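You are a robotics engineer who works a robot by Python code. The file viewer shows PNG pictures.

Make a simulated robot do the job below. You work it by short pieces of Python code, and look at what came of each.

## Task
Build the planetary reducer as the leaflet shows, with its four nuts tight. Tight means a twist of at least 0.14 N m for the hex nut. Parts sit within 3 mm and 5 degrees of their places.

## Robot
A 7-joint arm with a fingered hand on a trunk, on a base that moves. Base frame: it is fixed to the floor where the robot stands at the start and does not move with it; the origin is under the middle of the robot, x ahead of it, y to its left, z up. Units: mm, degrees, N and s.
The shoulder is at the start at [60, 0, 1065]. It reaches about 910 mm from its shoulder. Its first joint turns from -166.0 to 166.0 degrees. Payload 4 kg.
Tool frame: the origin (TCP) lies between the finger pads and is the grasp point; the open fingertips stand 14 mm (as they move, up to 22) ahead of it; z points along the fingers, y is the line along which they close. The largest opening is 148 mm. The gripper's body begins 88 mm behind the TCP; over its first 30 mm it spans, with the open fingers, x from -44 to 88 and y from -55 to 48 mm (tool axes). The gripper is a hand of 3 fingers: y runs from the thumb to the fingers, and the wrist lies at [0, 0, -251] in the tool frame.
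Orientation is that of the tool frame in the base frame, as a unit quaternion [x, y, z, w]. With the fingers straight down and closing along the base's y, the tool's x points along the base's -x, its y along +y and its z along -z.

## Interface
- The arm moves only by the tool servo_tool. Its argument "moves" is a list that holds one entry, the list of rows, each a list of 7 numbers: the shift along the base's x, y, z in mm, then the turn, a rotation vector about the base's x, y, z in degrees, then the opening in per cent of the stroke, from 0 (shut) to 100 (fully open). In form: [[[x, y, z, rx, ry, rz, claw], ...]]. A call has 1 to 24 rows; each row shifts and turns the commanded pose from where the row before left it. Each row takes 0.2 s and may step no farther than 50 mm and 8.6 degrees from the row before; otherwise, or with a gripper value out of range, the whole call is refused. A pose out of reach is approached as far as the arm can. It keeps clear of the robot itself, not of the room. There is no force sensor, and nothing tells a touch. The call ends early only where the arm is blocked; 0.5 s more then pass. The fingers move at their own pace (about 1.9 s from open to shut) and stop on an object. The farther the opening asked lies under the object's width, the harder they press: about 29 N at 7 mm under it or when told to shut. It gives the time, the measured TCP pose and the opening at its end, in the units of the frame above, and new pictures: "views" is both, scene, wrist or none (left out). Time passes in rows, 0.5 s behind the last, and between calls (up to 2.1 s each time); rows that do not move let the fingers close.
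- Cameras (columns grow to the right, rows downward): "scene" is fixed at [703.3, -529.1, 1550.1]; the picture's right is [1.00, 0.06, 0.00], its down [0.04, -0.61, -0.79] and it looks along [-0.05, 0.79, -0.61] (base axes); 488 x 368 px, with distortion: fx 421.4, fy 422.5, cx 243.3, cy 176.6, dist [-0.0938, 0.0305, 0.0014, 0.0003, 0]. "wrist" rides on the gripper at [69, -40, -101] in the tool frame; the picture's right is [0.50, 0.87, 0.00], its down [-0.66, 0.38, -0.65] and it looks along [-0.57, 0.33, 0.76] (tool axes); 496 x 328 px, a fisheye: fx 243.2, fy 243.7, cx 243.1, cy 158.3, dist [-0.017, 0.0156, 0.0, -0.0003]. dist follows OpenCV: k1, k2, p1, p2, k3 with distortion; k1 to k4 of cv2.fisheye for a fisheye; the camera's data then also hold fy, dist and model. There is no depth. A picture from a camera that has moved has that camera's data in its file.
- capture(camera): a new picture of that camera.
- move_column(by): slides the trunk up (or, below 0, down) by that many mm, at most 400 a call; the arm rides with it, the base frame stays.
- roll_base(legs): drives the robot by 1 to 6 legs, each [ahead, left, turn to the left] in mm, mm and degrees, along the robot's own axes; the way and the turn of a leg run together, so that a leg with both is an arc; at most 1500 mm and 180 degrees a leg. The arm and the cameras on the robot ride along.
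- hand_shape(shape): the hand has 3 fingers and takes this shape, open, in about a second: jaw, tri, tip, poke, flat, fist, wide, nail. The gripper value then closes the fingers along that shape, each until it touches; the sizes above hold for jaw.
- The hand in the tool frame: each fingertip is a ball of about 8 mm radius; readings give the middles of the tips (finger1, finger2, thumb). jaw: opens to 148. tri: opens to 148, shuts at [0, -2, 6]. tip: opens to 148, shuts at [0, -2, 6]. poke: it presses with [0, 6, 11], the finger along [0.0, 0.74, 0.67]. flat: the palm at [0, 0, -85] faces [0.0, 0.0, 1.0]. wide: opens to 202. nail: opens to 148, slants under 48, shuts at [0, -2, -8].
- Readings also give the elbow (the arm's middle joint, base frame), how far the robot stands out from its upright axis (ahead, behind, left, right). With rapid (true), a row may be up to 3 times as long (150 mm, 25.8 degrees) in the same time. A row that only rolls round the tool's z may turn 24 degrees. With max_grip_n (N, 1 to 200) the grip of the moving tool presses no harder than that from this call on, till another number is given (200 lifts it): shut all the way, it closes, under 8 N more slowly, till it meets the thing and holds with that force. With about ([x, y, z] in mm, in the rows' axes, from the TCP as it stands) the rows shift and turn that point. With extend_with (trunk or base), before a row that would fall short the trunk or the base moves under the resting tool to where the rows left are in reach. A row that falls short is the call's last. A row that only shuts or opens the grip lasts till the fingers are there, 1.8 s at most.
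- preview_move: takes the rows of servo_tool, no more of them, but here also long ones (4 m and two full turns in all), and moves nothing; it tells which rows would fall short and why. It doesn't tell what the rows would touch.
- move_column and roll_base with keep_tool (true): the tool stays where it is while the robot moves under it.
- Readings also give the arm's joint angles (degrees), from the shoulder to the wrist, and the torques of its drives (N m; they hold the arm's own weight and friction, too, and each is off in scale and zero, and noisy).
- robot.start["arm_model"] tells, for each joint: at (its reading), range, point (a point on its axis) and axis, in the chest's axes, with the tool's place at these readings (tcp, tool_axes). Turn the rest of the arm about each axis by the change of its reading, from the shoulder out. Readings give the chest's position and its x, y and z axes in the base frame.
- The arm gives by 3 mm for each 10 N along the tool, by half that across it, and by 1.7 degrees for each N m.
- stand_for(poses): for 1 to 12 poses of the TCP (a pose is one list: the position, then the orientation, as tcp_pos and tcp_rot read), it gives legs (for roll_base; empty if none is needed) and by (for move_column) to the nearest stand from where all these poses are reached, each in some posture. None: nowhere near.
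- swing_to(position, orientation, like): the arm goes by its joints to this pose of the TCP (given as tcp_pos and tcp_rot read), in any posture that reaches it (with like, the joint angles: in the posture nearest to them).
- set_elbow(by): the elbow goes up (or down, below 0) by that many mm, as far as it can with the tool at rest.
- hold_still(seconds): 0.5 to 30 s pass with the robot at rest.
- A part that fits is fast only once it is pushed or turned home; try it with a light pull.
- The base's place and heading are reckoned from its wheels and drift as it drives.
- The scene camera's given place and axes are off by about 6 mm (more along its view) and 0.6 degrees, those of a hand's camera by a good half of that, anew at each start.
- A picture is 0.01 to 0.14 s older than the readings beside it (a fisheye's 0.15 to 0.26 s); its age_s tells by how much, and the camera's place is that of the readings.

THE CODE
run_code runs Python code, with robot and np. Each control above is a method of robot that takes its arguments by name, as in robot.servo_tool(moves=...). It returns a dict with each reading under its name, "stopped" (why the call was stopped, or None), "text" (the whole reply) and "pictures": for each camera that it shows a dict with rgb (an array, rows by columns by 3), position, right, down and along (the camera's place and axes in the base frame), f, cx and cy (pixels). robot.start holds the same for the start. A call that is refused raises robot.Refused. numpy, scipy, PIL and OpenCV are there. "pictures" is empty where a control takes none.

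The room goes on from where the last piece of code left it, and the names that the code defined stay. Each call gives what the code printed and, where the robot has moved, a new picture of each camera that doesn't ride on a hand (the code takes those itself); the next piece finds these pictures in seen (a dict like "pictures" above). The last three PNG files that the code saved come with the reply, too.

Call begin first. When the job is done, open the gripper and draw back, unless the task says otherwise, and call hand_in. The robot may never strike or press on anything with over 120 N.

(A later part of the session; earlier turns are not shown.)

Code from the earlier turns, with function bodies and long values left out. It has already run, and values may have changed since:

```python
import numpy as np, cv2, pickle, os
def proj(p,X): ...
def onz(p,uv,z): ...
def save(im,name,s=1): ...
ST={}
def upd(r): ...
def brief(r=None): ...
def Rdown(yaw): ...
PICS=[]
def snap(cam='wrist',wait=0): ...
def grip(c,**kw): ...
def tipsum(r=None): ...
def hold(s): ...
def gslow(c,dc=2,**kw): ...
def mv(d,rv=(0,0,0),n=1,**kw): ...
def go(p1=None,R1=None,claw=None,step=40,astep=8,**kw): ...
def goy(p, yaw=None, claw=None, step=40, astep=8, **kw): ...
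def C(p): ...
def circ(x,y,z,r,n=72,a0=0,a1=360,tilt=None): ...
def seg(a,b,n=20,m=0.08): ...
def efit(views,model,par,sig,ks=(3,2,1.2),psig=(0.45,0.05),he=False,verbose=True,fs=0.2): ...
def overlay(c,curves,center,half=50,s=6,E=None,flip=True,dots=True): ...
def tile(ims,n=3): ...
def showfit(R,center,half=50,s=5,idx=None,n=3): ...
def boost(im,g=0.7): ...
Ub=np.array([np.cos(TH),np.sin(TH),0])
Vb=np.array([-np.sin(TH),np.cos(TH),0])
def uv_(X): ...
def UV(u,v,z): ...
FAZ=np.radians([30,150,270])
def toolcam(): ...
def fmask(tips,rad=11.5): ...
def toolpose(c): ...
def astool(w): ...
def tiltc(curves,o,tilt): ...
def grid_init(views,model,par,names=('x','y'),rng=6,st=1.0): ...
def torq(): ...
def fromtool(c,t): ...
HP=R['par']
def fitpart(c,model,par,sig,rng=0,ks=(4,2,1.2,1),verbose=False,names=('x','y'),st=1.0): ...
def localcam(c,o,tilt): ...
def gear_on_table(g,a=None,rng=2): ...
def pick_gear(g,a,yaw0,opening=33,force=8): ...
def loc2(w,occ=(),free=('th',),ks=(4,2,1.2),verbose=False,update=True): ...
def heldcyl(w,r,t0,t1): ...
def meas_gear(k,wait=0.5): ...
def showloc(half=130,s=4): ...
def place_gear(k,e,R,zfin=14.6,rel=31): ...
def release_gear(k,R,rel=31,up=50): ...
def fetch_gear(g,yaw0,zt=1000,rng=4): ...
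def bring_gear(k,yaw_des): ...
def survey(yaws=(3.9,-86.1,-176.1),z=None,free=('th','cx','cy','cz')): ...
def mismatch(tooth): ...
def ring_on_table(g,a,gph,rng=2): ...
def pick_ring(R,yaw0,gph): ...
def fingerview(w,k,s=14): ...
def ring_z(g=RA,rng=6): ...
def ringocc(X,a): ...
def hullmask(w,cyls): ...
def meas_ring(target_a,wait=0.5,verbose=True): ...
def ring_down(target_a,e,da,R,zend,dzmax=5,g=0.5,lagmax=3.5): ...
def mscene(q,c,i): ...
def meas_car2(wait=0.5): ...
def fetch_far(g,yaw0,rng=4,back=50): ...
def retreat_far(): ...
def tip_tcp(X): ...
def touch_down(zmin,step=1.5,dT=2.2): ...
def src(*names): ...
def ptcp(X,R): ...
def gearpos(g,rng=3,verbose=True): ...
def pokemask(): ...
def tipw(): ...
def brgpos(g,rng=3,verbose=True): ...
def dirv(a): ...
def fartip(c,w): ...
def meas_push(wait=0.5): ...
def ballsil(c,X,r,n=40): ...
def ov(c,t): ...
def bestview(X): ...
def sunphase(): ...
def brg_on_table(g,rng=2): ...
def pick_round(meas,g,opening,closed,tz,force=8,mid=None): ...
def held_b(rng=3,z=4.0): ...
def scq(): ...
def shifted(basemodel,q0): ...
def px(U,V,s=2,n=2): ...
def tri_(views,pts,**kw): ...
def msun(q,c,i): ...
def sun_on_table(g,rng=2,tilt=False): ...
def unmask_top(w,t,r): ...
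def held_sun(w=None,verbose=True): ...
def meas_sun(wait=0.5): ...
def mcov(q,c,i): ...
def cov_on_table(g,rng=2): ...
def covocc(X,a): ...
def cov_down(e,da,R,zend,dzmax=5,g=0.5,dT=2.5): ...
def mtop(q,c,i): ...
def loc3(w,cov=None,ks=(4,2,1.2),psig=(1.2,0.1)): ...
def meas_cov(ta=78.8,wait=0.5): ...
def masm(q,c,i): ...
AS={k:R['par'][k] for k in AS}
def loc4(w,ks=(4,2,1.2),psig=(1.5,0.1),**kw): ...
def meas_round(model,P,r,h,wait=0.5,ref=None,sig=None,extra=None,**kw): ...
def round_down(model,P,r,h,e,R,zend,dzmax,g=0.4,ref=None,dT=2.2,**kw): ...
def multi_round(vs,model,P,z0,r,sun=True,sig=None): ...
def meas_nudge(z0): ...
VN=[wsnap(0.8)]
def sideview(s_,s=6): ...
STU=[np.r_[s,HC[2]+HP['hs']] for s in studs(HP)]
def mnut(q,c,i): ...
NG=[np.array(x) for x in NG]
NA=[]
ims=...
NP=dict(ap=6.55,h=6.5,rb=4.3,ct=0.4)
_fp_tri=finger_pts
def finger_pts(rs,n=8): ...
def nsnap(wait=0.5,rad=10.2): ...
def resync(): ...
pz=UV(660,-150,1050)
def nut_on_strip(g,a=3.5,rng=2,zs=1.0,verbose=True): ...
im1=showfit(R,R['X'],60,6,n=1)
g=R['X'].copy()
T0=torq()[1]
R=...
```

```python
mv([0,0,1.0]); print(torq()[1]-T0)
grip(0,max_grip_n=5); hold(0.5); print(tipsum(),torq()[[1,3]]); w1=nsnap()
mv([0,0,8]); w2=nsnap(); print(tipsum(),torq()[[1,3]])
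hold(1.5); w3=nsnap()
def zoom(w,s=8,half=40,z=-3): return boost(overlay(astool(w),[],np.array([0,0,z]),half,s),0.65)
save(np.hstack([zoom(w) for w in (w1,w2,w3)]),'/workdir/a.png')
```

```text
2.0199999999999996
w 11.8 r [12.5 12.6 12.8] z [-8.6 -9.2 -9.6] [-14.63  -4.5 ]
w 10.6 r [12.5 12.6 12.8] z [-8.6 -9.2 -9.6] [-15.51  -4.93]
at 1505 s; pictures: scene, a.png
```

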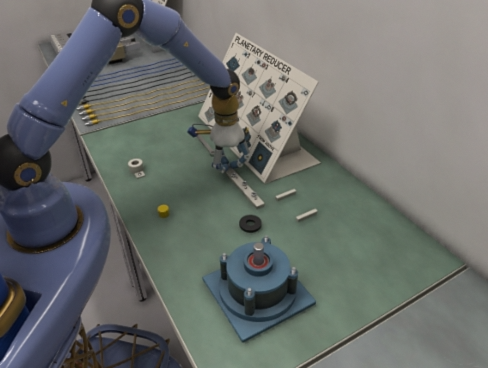

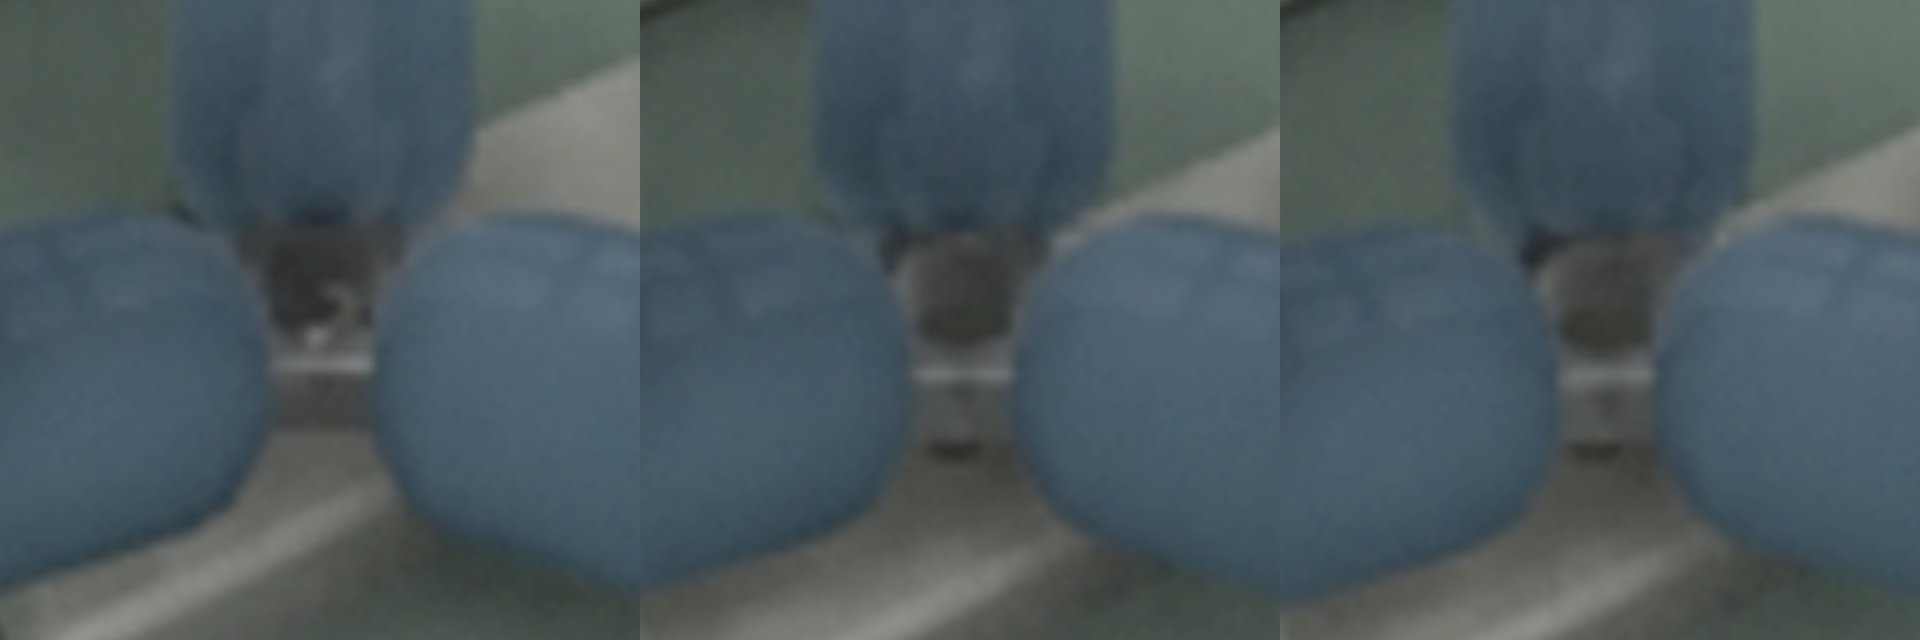

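```python
mv([0,0,32],n=4); wH=nsnap(); print(tipsum())
k=1; phi=HP['ha']+90*k; s=STU[k]
goy([ST['cp'][0],ST['cp'][1],1010],step=15); goy([s[0],s[1],1010],phi-235,step=20,astep=5); goy(s+[0,0,16],step=10); brief()
def meas_tool(k,wait=0.5,verbose=True,**kw):
    w=nsnap(wait,11); wm=hullmask(w,[(*fromtool(C(w),np.zeros(3))[:2],8,ST['p'][2]-3,ST['p'][2]+6)])
    c=loc4(wm,**kw); p,Rr=toolpose(c); e=p-STU[k]; zt=Rr.apply([0,0,1]); ST['w']=w; ST['c']=c
    if verbose: print('t%.1f tcp-stud'%ST['r']['clock'],e,'tilt',np.degrees(zt[:2]).round(1),c['nfit'],c['dp'][:3],'T',torq()[[1,3,6]],'lag',ST['p']-ST['cp'],tipsum())
    return e
e=meas_tool(k)
save(np.hstack([overlay(ST['c'],masm(AS,ST['c'],0),np.array([243.,170]),160,4),np.vstack([zoom(wH),zoom(ST['w'])])]),'/workdir/a.png')
```

```text
w 0.0 r [7.9 8.1 7.5] z [-6.8 -7.3 -8.3]
t 1514.9 p [625.0, 20.4, 962.5] q [0.547, 0.837, 0.002, 0.002] w 0.0 J [73.9, 19.3, -19.3, 117.1, 9.2, 44.7, -40.0] stop None
t1515.4 tcp-stud [-2.21  1.62 16.01] tilt [0.3 0.1] (191, 0.27) [ 0.01  0.13 -0.25] T [-10.88  -5.16  -0.01] lag [-2.01  1.54  0.1 ] w 0.0 r [6.8 7.3 7.5] z [-7.4 -8.2 -8.3]
at 1515 s; pictures: scene, a.png
```

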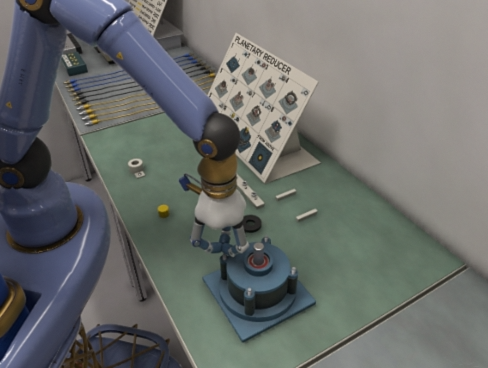

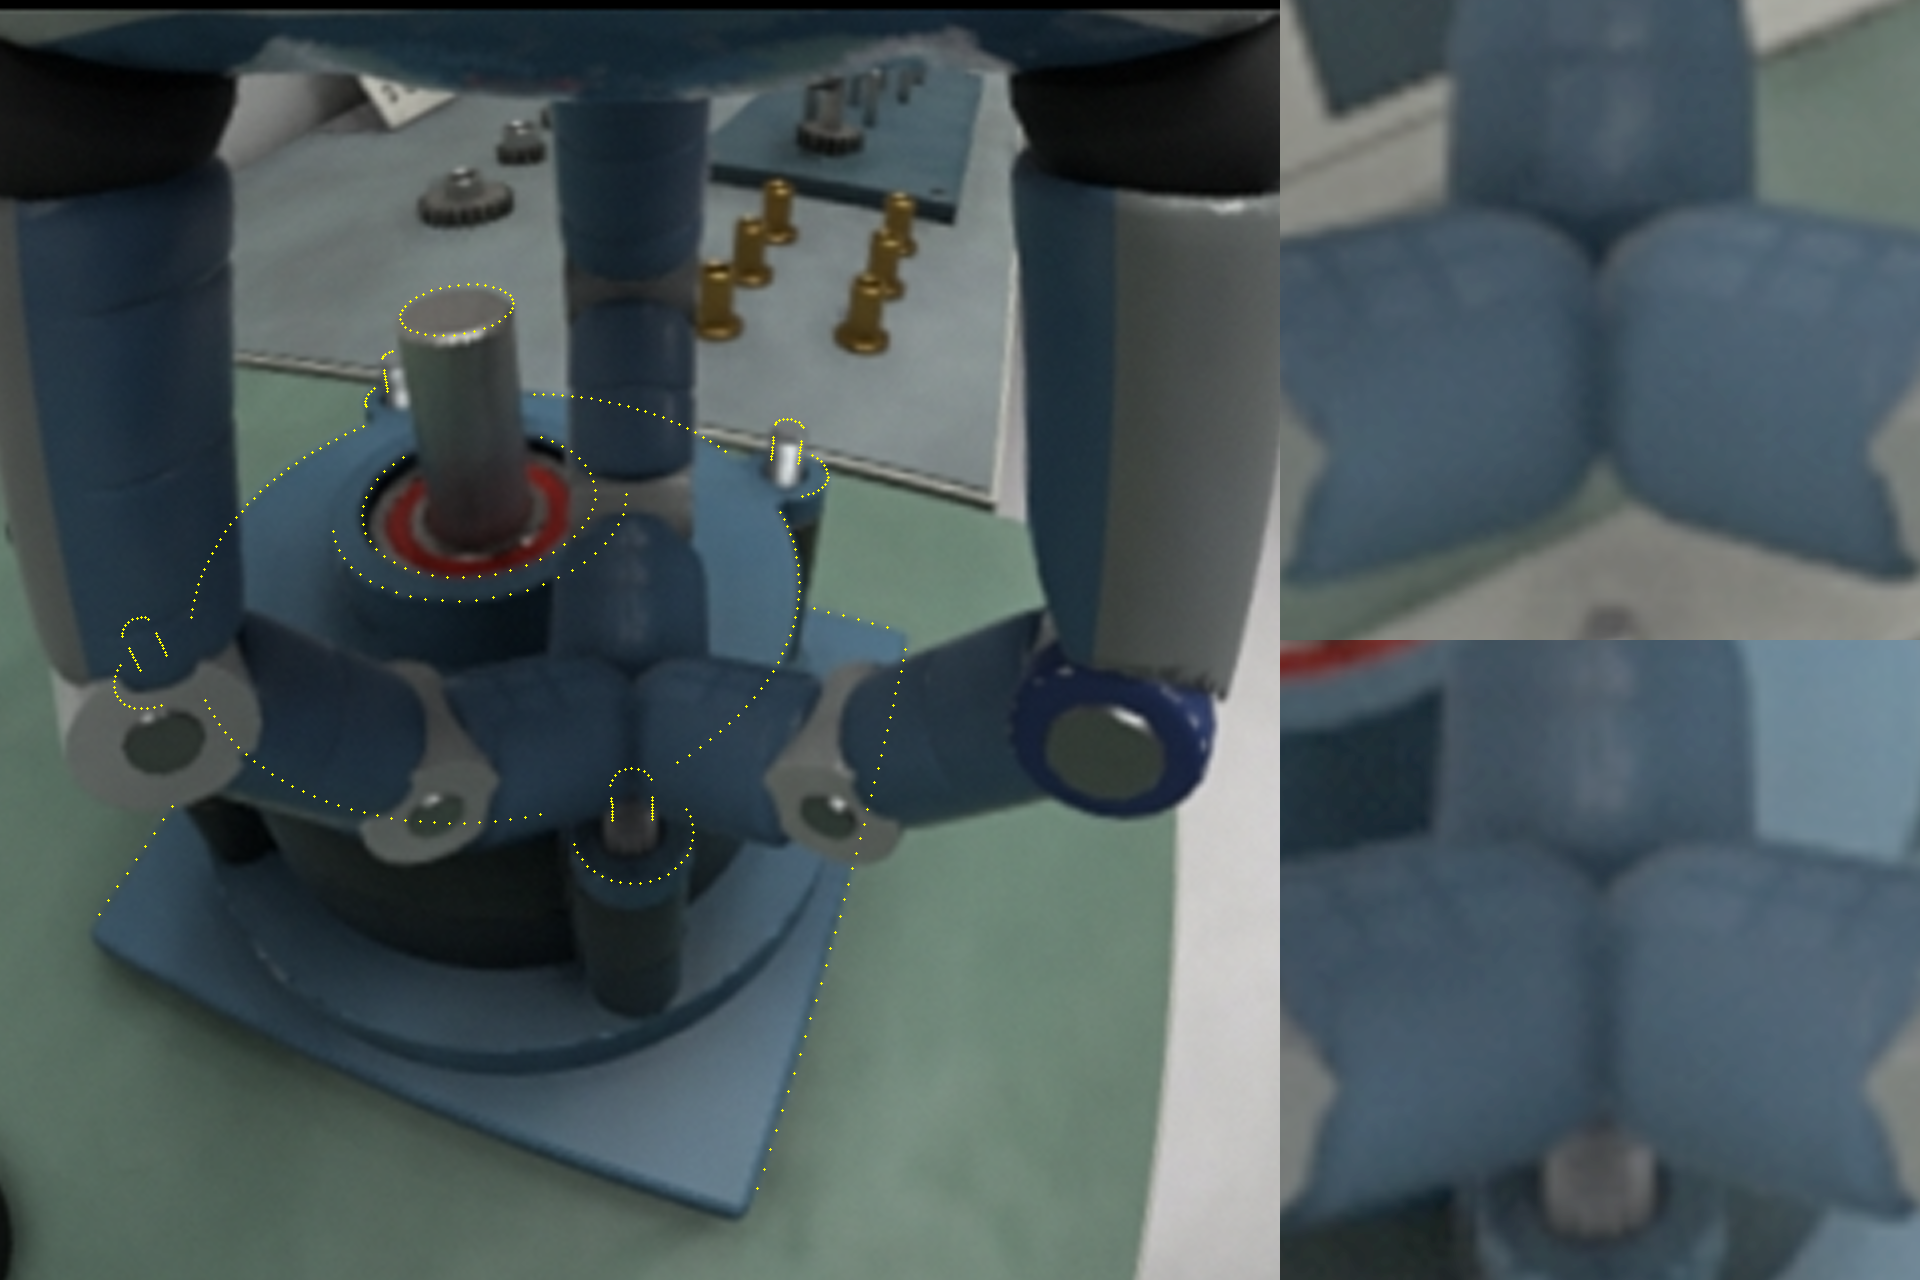

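```python
goy([s[0],s[1],1020],step=20); goy(UV(690,0,1000),-26.5,claw=60,step=35); goy(UV(700,10,930),step=20); w=nsnap(0.8)
save(np.hstack([cv2.resize(wH['rgb'][::-1,::-1],(992,656)),cv2.resize(w['rgb'][::-1,::-1],(992,656))]),'/workdir/a.png')
```

```text
off by [-2.91 -1.56 -3.  ]
at 1521 s; pictures: scene, a.png
```

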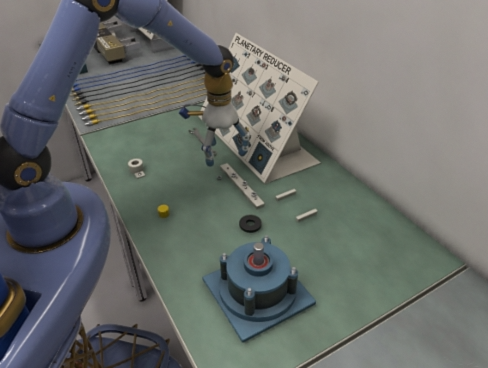

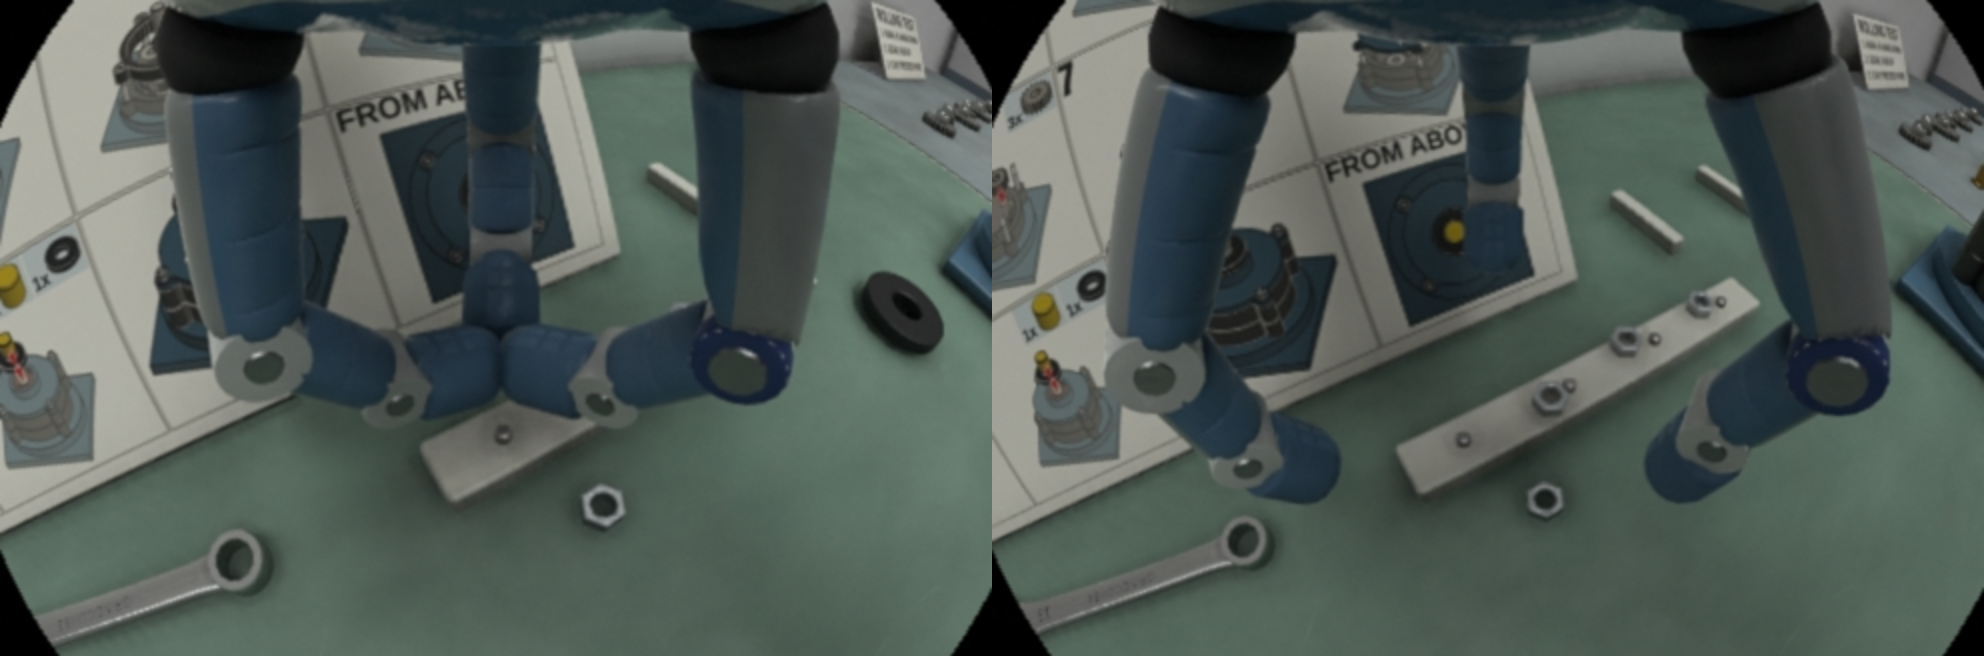

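```python
ZB=848.9
g=onz(C(w),px(1545-992,499)[1],ZB+6.5); print(g,uv_(g))
par=grid_init([w],mnut,dict(NP,x=g[0],y=g[1],z=g[2],a=30),names=('x','y','a'),rng=(1.5,1.5,30),st=(0.75,0.75,5))
R=efit([w,wH],mnut,par,dict(x=3,y=3,z=1,a=8),ks=(3,2,1.2,1),psig=(0.7,0.05)); q=R['par']; N0=np.array([q['x'],q['y'],q['z']]); A0=q['a']%60; print(N0,N0@Ub,N0@Vb,A0)
c=toolcam()
for z in (-6,-5,-4,-3):
    P=np.array([6.5*np.cos(np.radians(-30)),6.5*np.sin(np.radians(-30)),z]); print(z,(proj(c,np.array([0,0,-3.]))[1]-proj(c,P)[1])*8+320)
save(showfit(R,N0,45,8,n=2),'/workdir/a.png')
```

```text
[570.16 376.41 855.4 ] [683.  -1.]
x=570.21(0.56) y=376.18(0.51) z=854.55(0.67) a=36.25(1.43)
 n/med: 63/0.11 63/0.10
[570.21 376.18 854.55] 683.1165857402179 -1.027556680935602 36.247877854293286
-6 373.60320240080705
-5 383.74697549188
-4 393.75217522718367
-3 403.6210799950336
at 1521 s; pictures: a.png
```

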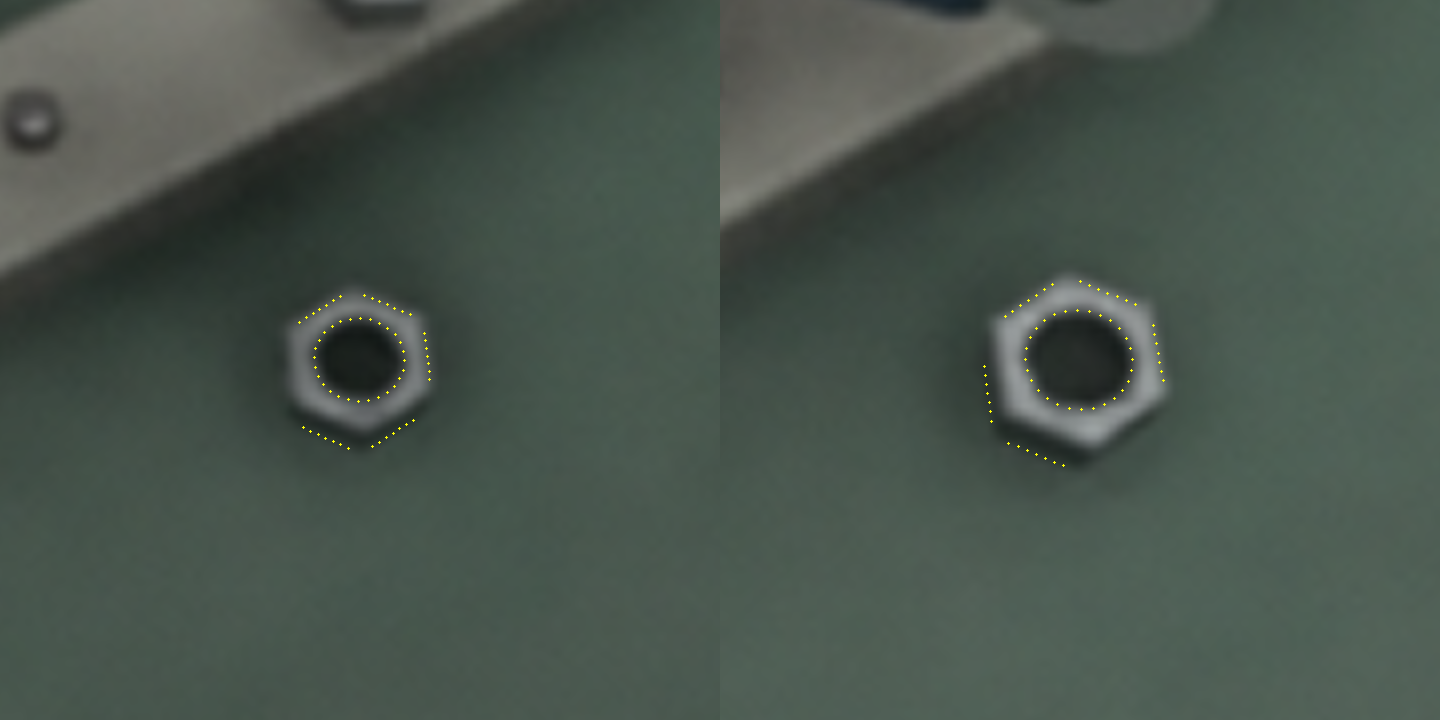

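```python
upd(robot.hand_shape(shape='tri')); ST['claw']=100; grip(17,max_grip_n=8)
g=N0.copy(); g[2]=855.3; yaw=A0+180-30-360+120   # far finger at A0-60
print(yaw,tipsum())
goy([g[0],g[1],900],yaw,step=15); goy([g[0],g[1],880],step=10)
def nut_approach(g,a,ztouch,zs=1.0):
    R=nut_on_strip(g,a,rng=3,zs=zs); g=R['X'].copy()
    mv(ST['cR'].apply(R['t']-[0,0,ztouch+5]),n=3)
    for i in range(4):
        R=nut_on_strip(g,a,zs=zs)
        if np.hypot(*R['t'][:2])<0.8: break
        mv(ST['cR'].apply((R['t']-[0,0,ztouch+4])*[0.6,0.6,0.4]))
    T0=torq()[1]
    for i in range(9):
        d=ST['cR'].apply(R['t']*[0.4,0.4,0]); d[2]=-1.5 if R['t'][2]>ztouch+2 else -0.9; mv(d); R=nut_on_strip(g,a,zs=zs)
        if torq()[1]-T0>0.9 or R['t'][2]<ztouch-2: break
    print(tipsum(),'dT',torq()[1]-T0); return R
R=nut_approach(g,A0,9.0)
save(zoom(R['cams'][0],10,45,8),'/workdir/a.png')
```

```text
-53.75212214570672 w 25.4 r [13.7 14.4 18.5] z [3.3 2.9 4.3]
  nut [569.52 376.61 854.93] a 36.0 tool [-0.06  0.84 24.41] (66, 0.15) T [-14.37  -4.63] lag [-1.41 -0.98 -0.5 ]
  nut [568.95 376.93 855.36] a 37.3 tool [-0.85  0.64 13.7 ] (69, 0.14) T [-14.56  -4.69] lag [-3.12  0.37 -0.09]
  nut [569.67 376.42 854.76] a 36.4 tool [-0.05 -0.31 13.11] (65, 0.15) T [-14.56  -4.51] lag [-1.53 -0.14 -1.31]
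  nut [569.69 377.08 855.01] a 37.0 tool [-0.2  -0.31 12.09] (64, 0.14) T [-14.62  -4.59] lag [-1.24  1.55 -0.61]
  nut [569.62 376.67 854.89] a 35.6 tool [-0.5   0.09 10.24] (69, 0.12) T [-14.59  -4.43] lag [-1.99  0.69 -1.11]
  nut [570.02 376.58 854.43] a 36.3 tool [-0.85  0.49 10.25] (67, 0.14) T [-13.66  -4.46] lag [-2.24  0.73 -0.61]
w 25.7 r [20.2 20.7 19.3] z [6.4 5.5 5.9] dT 0.9000000000000004
at 1533 s; pictures: scene, a.png
```

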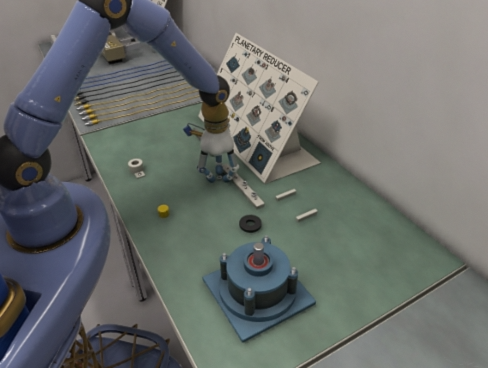

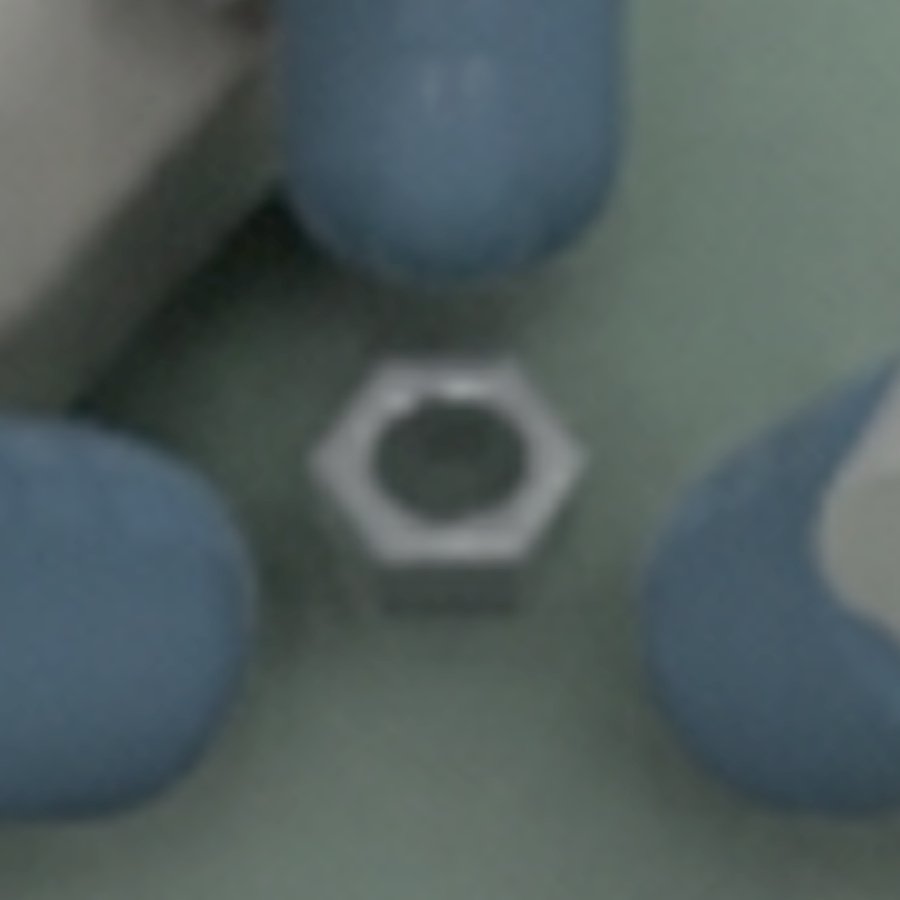

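```python
def strip_img(w,z,s=6): 
    im=boost(overlay(astool(w),[],np.array([0,0,z]),30,s),0.65); return im[:,int(14*s):int(46*s)]
def creep_test(force,z,n=7,lift=3.5,dt=1.5):
    ws=[nsnap(0)]; t0=ST['r']['clock']; grip(0,max_grip_n=force); hold(0.5); ws.append(nsnap(0)); print('closed',round(ST['r']['clock']-t0,1),tipsum(),torq()[[1,3]])
    mv([0,0,lift]); t0=ST['r']['clock']
    for i in range(n):
        ws.append(nsnap(0.5 if i==0 else dt)); print(round(ST['r']['clock']-t0,1),tipsum(),ST['p'][2])
        if ST['r']['gripper_width']<5: break
    return np.hstack([strip_img(w,z) for w in ws])
im=creep_test(1.5,9); save(im,'/workdir/a.png')
ST['claw']=9; mv([0,0,-2.0]); gslow(17,2); print(tipsum())
```

```text
closed 1.8 w 8.1 r [12.6 12.5 12.4] z [6.3 5.8 5.9] [-13.26  -4.33]
0.5 w 7.3 r [ 9.8 10.9 10.2] z [4.6 4.9 6.4] 867.4
2.0 w 6.0 r [ 9.8 10.9 10.2] z [4.6 4.9 6.4] 867.6
3.5 w 6.0 r [ 9.8 10.9 10.2] z [4.6 4.9 6.4] 867.6
5.0 w 6.0 r [ 9.8 10.9 10.2] z [4.6 4.9 6.4] 867.6
6.5 w 6.0 r [ 9.8 10.9 10.2] z [4.6 4.9 6.4] 867.6
8.0 w 6.0 r [ 9.8 10.9 10.2] z [4.6 4.9 6.4] 867.6
9.5 w 6.0 r [ 9.8 10.9 10.2] z [4.6 4.9 6.4] 867.6
w 25.3 r [20.9 20.8 21.2] z [5.7 6.3 6.1]
at 1547 s; pictures: scene, a.png
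```

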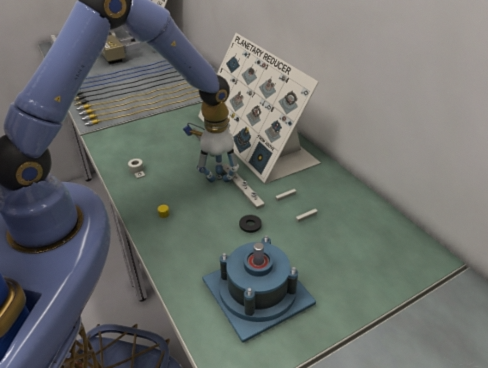

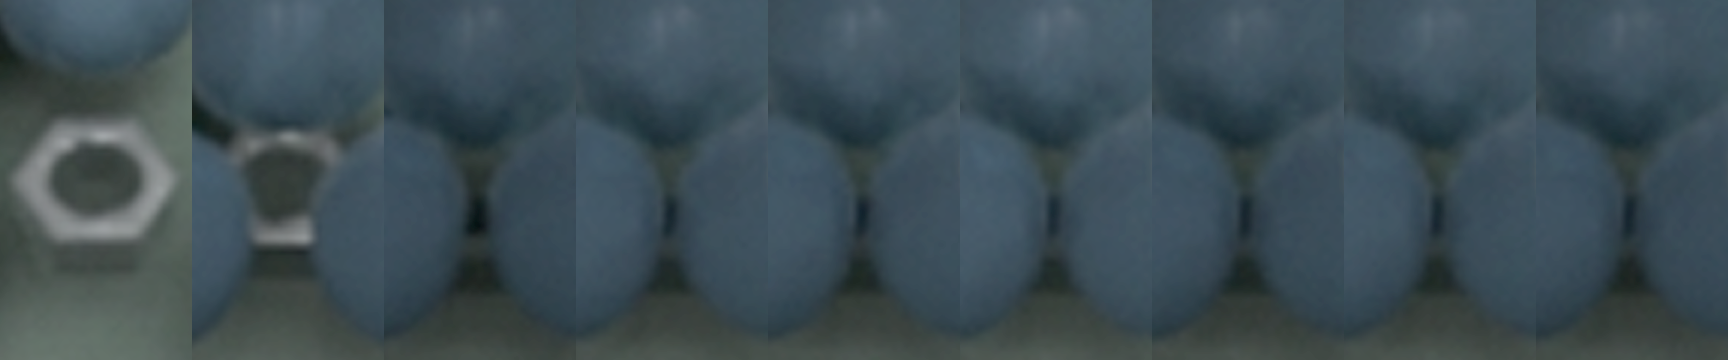

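```python
R=nut_on_strip(N0+[0,0,0.5],A0,rng=3); g=R['X'].copy()
mv(ST['cR'].apply(R['t']-[0,0,11.0])); R=nut_on_strip(g,A0)
gslow(11,2,max_grip_n=2); print(tipsum()); mv(-Ub*18,n=6); gslow(17,2); R=nut_on_strip(g-Ub*17,A0,rng=4); N0=R['X'].copy(); A0=R['par']['a']
mv([0,0,60],n=5)
upd(robot.hand_shape(shape='nail')); ST['claw']=100; grip(16,max_grip_n=8); hold(0.5); print(tipsum())
yaw=A0-90; goy([N0[0],N0[1],872],yaw,step=12)
R=nut_approach(N0,A0,-5.2)
save(zoom(R['cams'][0],10,45,-4),'/workdir/a.png')
```

```text
nut [569.92 377.79 855.44] a 36.4 tool [-0.58  0.74 10.9 ] (68, 0.15) T [-14.48  -4.59] lag [-2.04  1.73 -0.51]
  nut [568.7  377.86 855.13] a 35.7 tool [1.2  0.11 9.93] (69, 0.14) T [-14.58  -4.5 ] lag [-2.98  0.56 -2.01]
w 16.8 r [16.1 16.1 16.6] z [5.8 6.6 6.9]
  nut [559.62 369.45 855.44] a 37.8 tool [ 0.37  4.66 10.76] (25, 0.18) T [-13.84  -4.47] lag [-1.07  0.49 -0.71]
w 24.0 r [19.3 18.9 19.3] z [-8.2 -8.3 -7.8]
  nut [560.77 369.93 855.46] a 36.2 tool [-2.11  3.04 15.28] (27, 0.53) T [-14.17  -4.48] lag [-2.12 -0.05 -1.  ]
  nut [560.78 369.66 855.46] a 35.6 tool [-1.8   0.45  0.68] (23, 0.29) T [-14.5   -4.29] lag [-4.32  1.05 -0.32]
  nut [562.65 369.25 855.55] a 37.1 tool [-0.74  0.01 -0.03] (24, 0.22) T [-14.44  -4.37] lag [-2.49  0.64 -0.57]
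  nut [560.92 370.86 855.49] a 36.7 tool [ 1.75 -0.24 -2.29] (24, 0.58) T [-14.4   -4.36] lag [-1.68  0.97 -1.27]
  nut [561.61 369.94 855.45] a 38.0 tool [-0.89  0.53 -2.32] (26, 0.42) T [-14.52  -4.39] lag [-3.17  1.18  0.73]
  nut [561.69 370.34 855.51] a 36.7 tool [-0.8   0.12 -4.34] (24, 0.48) T [-14.48  -4.23] lag [-3.06  1.83  0.33]
  nut [561.41 370.83 855.49] a 37.5 tool [-0.24  0.2  -4.28] (22, 0.37) T [-14.45  -4.34] lag [-3.29  2.05  1.23]
  nut [561.73 370.29 855.51] a 36.9 tool [-0.87  0.12 -4.33] (23, 0.3) T [-14.23  -4.25] lag [-3.41  2.08  2.13]
  nut [561.87 369.5  855.52] a 36.8 tool [-0.01  0.8  -5.02] (21, 0.49) T [-14.07  -3.96] lag [-3.76  0.83  2.23]
  nut [561.05 368.87 855.49] a 37.7 tool [ 0.25  0.35 -6.22] (22, 0.26) T [-13.69  -3.78] lag [-4.02 -0.87  1.83]
  nut [561.01 369.23 855.49] a 39.3 tool [ 0.51  0.3  -6.07] (26, 0.36) T [-10.58  -2.75] lag [-3.97 -0.93  2.83]
w 23.9 r [19.3 19.6 19.3] z [-8.2 -8.2 -7.8] dT 3.8599999999999994
at 1572 s; pictures: scene, a.png
```

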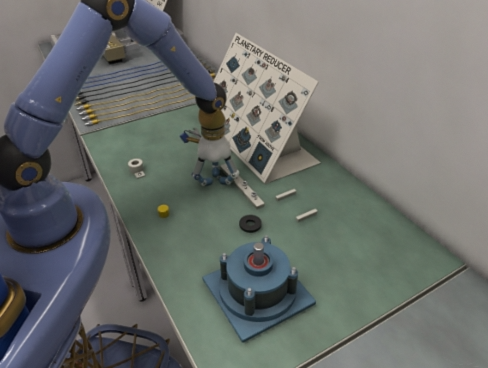

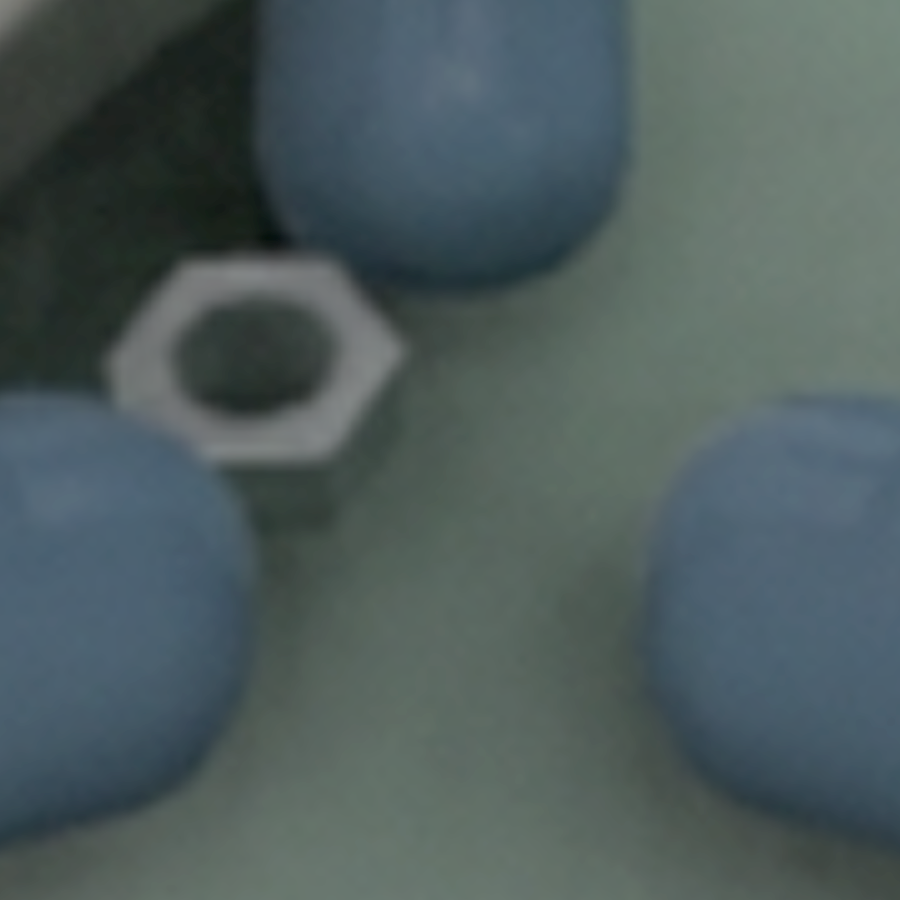

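```python
w=PICS[-1]; uv0=proj(toolcam(),np.array([0,0,-4.])); uv=(uv0[0]+(450-255)/10,uv0[1]+(450-356)/10); g=onz(C(w),uv,855.2); print(g,g@Ub,g@Vb)
mv([0,0,16],n=4)
_nos=nut_on_strip
def nut_on_strip(g,a=3.5,rng=2,zs=1.0,verbose=True):
    R=_nos(g,a,rng,zs,verbose); assert R['q'][0]>=42 and R['q'][1]<0.3,'poor nut fit'; return R
goy([g[0],g[1],ST['cp'][2]],step=6); R=nut_on_strip(g,36.5,rng=4); N0=R['X'].copy(); A0=R['par']['a']; print(N0@Ub,N0@Vb)
save(zoom(R['cams'][0],10,45,8),'/workdir/a.png')
```

```text
[569.16 376.06 855.2 ] 682.1720554151904 -0.5528131879609836
  nut [570.1  376.52 855.39] a 38.7 tool [-2.04  4.24  7.36] (66, 0.17) T [-14.5   -4.47] lag [-3.26 -0.26  0.53]
683.2078989565183 -0.6848949881081924
at 1574 s; pictures: scene, a.png
```

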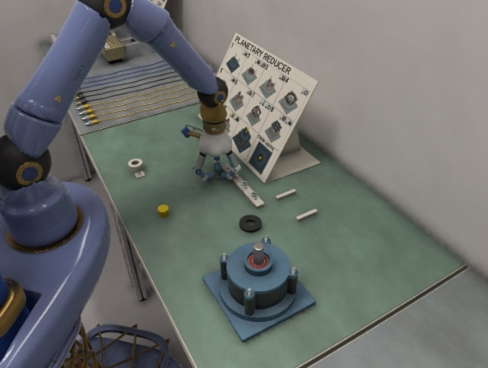

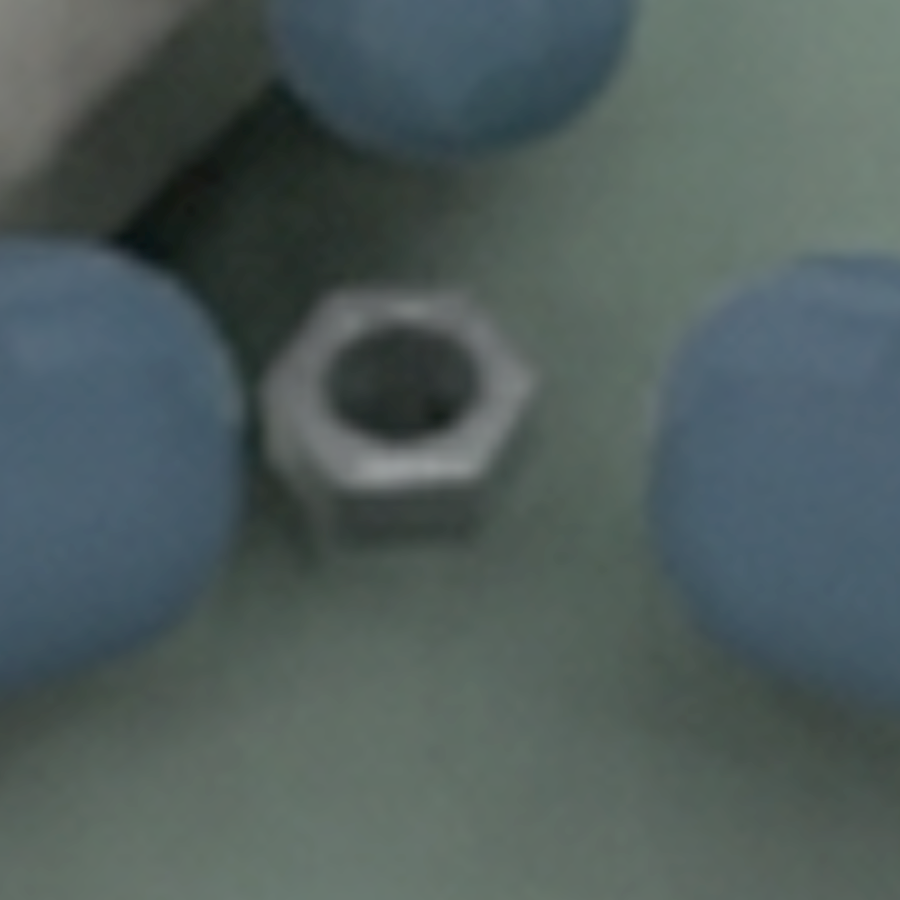

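```python
def nut_approach(g,a,ztouch=-5.5,zs=1.0,dT=0.8):
    R=nut_on_strip(g,a,rng=3,zs=zs); g=R['X'].copy()
    mv(ST['cR'].apply(R['t']-[0,0,max(R['t'][2]-12,ztouch+9)]),n=2)
    R=nut_on_strip(g,a,zs=zs); mv(ST['cR'].apply((R['t']-[0,0,ztouch+4.5])*[0.7,0.7,1]),n=2)
    for i in range(4):
        R=nut_on_strip(g,a,zs=zs)
        if np.hypot(*R['t'][:2])<0.8: break
        mv(ST['cR'].apply((R['t']-[0,0,ztouch+4])*[0.6,0.6,0.4]))
    T0=torq()[1]
    for i in range(10):
        d=ST['cR'].apply(R['t']*[0.4,0.4,0]); d[2]=-1.5 if R['t'][2]>ztouch+2 else -0.8; mv(d); R=nut_on_strip(g,a,zs=zs)
        if torq()[1]-T0>dT or R['t'][2]<ztouch-2: break
    print(tipsum(),'dT %.2f'%(torq()[1]-T0)); R['T0']=T0; return R
goy(None,A0-90); R=nut_approach(N0,A0)
grip(0,max_grip_n=1.5); print(tipsum()); w1=nsnap(0)
mv(-Ub*20+[0,0,1.2],n=5); w2=nsnap(); print(tipsum())
ST['claw']=7; gslow(16,2); hold(0.5); g=fromtool(C(w2),np.array([0,0,-5.])); g[2]=855.3
R=nut_on_strip(g,A0,rng=4); N0=R['X'].copy(); A0=R['par']['a']; print(N0@Ub)
save(np.hstack([zoom(x,8,40,-4) for x in (w1,w2,R['cams'][0])]),'/workdir/a.png')
```

```text
nut [569.94 376.41 855.2 ] a 41.4 tool [-2.47  3.21  8.1 ] (70, 0.18) T [-14.19  -4.49] lag [-2.96 -0.46  1.13]
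  nut [569.73 376.78 855.53] a 39.0 tool [ 0.34 -0.57  3.36] (64, 0.13) T [-14.81  -4.49] lag [-2.7  -0.13  0.53]
  nut [569.14 376.24 855.15] a 39.4 tool [ 0.71 -1.21  0.21] (63, 0.18) T [-13.87  -4.13] lag [-2.74 -0.47  1.89]
  nut [570.2  375.99 855.31] a 40.2 tool [ 0.24 -0.43  0.77] (66, 0.23) T [-12.34  -3.79] lag [-1.81 -0.55  3.27]
  nut [569.7  375.8  855.47] a 40.0 tool [ 0.08 -0.35 -0.18] (68, 0.14) T [-10.69  -2.78] lag [-1.92 -0.51  3.97]
w 25.0 r [19.3 19.6 19.3] z [-8.2 -8.1 -7.8] dT 1.65
w 1.5 r [ 8.2 15.8  7.1] z [-7.1 -6.5 -7.9]
w 2.8 r [ 8.7 16.3  6.3] z [-8.1 -8.3 -9.2]
  nut [553.57 366.54 856.2 ] a 37.7 tool [-1.3   0.39 -3.08] (66, 0.25) T [-14.02  -4.15] lag [-2.74  2.53  0.77]
663.9187208717362
at 1586 s; pictures: scene, a.png
```

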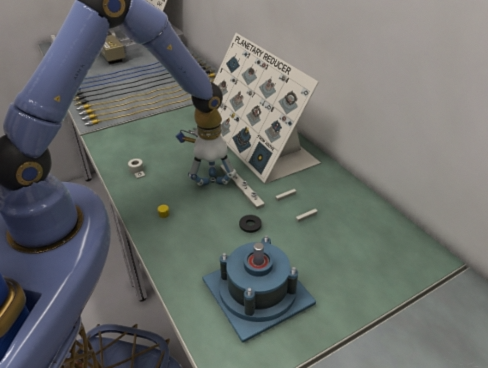

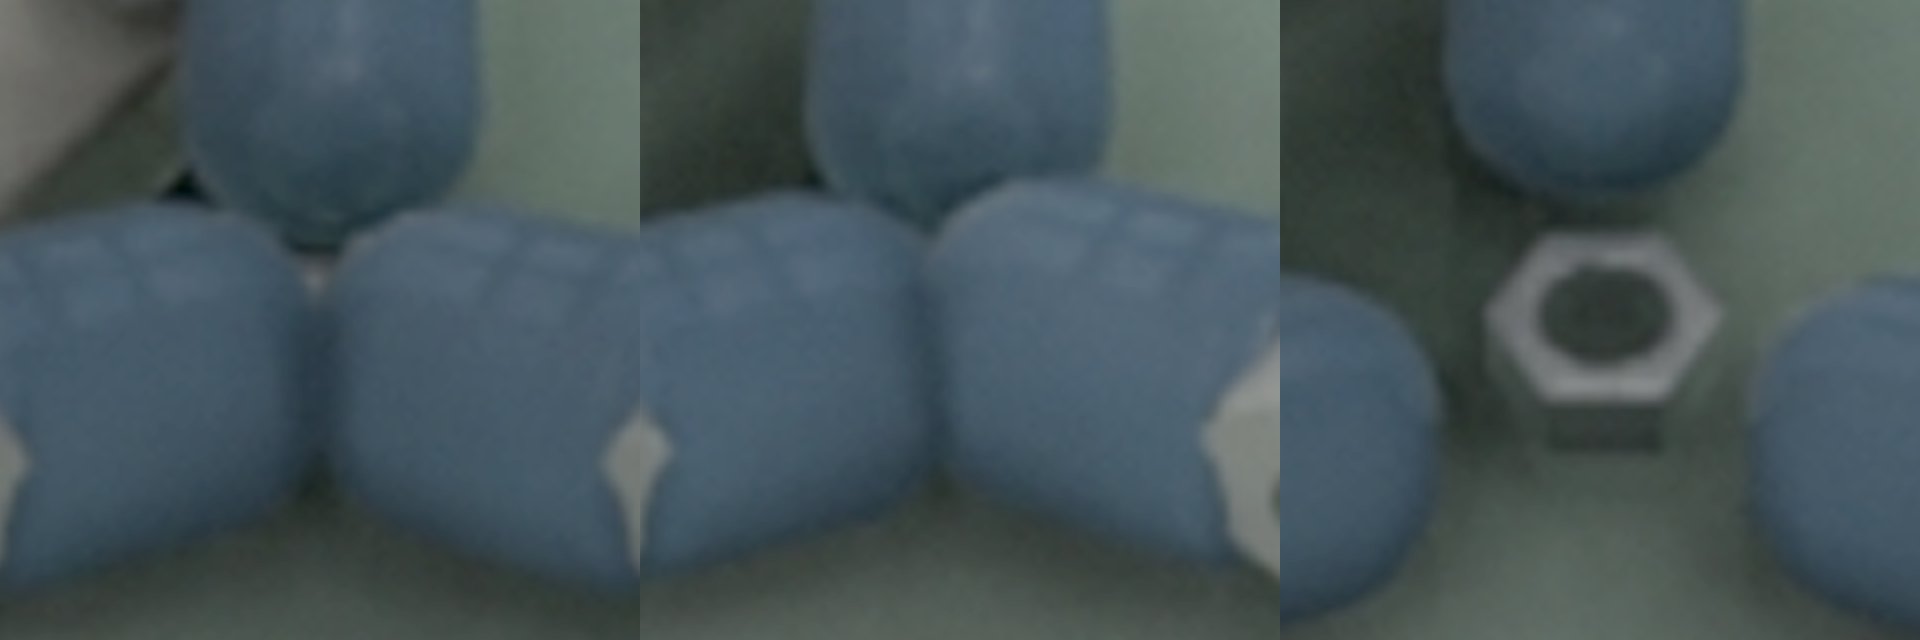

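```python
mv([0,0,8],n=2); N0[2]=855.3; goy(None,A0-90); R=nut_approach(N0,A0)
im=creep_test(1.5,-5,n=8); save(im,'/workdir/a.png')
ST['claw']=7; mv([0,0,-2.0]); gslow(16,2); print(tipsum())
```

```text
nut [553.41 365.29 855.37] a 37.6 tool [-1.42  0.19  4.91] (64, 0.16) T [-13.98  -4.22] lag [-2.54  1.53 -0.63]
  nut [552.92 366.19 855.65] a 38.6 tool [0.98 0.89 2.46] (65, 0.2) T [-14.21  -4.28] lag [-3.06  0.44 -1.02]
  nut [553.47 365.12 854.63] a 37.9 tool [-0.12  0.44 -0.89] (64, 0.16) T [-14.09  -4.2 ] lag [-3.04  0.41 -1.96]
  nut [554.25 365.64 855.44] a 38.4 tool [ 0.42  0.58 -1.79] (67, 0.18) T [-13.94  -4.37] lag [-2.61 -0.06 -0.76]
  nut [553.51 366.22 856.09] a 37.6 tool [ 0.48  0.52 -3.17] (66, 0.15) T [-14.12  -4.17] lag [-3.19  0.37  0.24]
  nut [553.64 366.18 855.57] a 37.6 tool [-0.96 -0.32 -4.86] (65, 0.19) T [-14.33  -4.19] lag [-3.83  1.39 -0.76]
  nut [554.01 365.38 856.57] a 38.0 tool [-0.15  0.19 -4.99] (67, 0.16) T [-14.15  -4.3 ] lag [-2.27  0.27  1.14]
  nut [553.61 365.81 855.96] a 37.5 tool [ 0.03  0.15 -5.95] (65, 0.15) T [-13.26  -3.64] lag [-3.56  0.37  0.34]
w 23.7 r [19.4 19.4 20. ] z [-8.1 -8.2 -8. ] dT 0.83
closed 1.2 w 11.9 r [12.8 12.4 12.9] z [-7.5 -7.9 -9.2] [-13.39  -3.94]
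0.5 w 11.9 r [12.8 12.  12.9] z [-7.5 -8.8 -9.2] 854.1
2.0 w 11.9 r [12.8 12.  12.9] z [-7.5 -8.8 -9.2] 854.1
3.5 w 11.9 r [12.8 12.  12.9] z [-7.5 -8.8 -9.2] 854.1
5.0 w 11.9 r [12.8 12.  12.9] z [-7.5 -8.8 -9.2] 854.1
6.5 w 11.9 r [12.8 12.  12.9] z [-7.5 -8.8 -9.2] 854.1
8.0 w 11.9 r [12.8 12.  12.9] z [-7.5 -8.8 -9.2] 854.1
9.5 w 11.9 r [12.8 12.  12.9] z [-7.5 -8.8 -9.2] 854.1
11.0 w 11.9 r [12.8 12.  12.9] z [-7.5 -8.8 -9.2] 854.1
w 23.3 r [19.1 19.6 18.4] z [-8.  -8.  -8.9]
at 1610 s; pictures: scene, a.png
```

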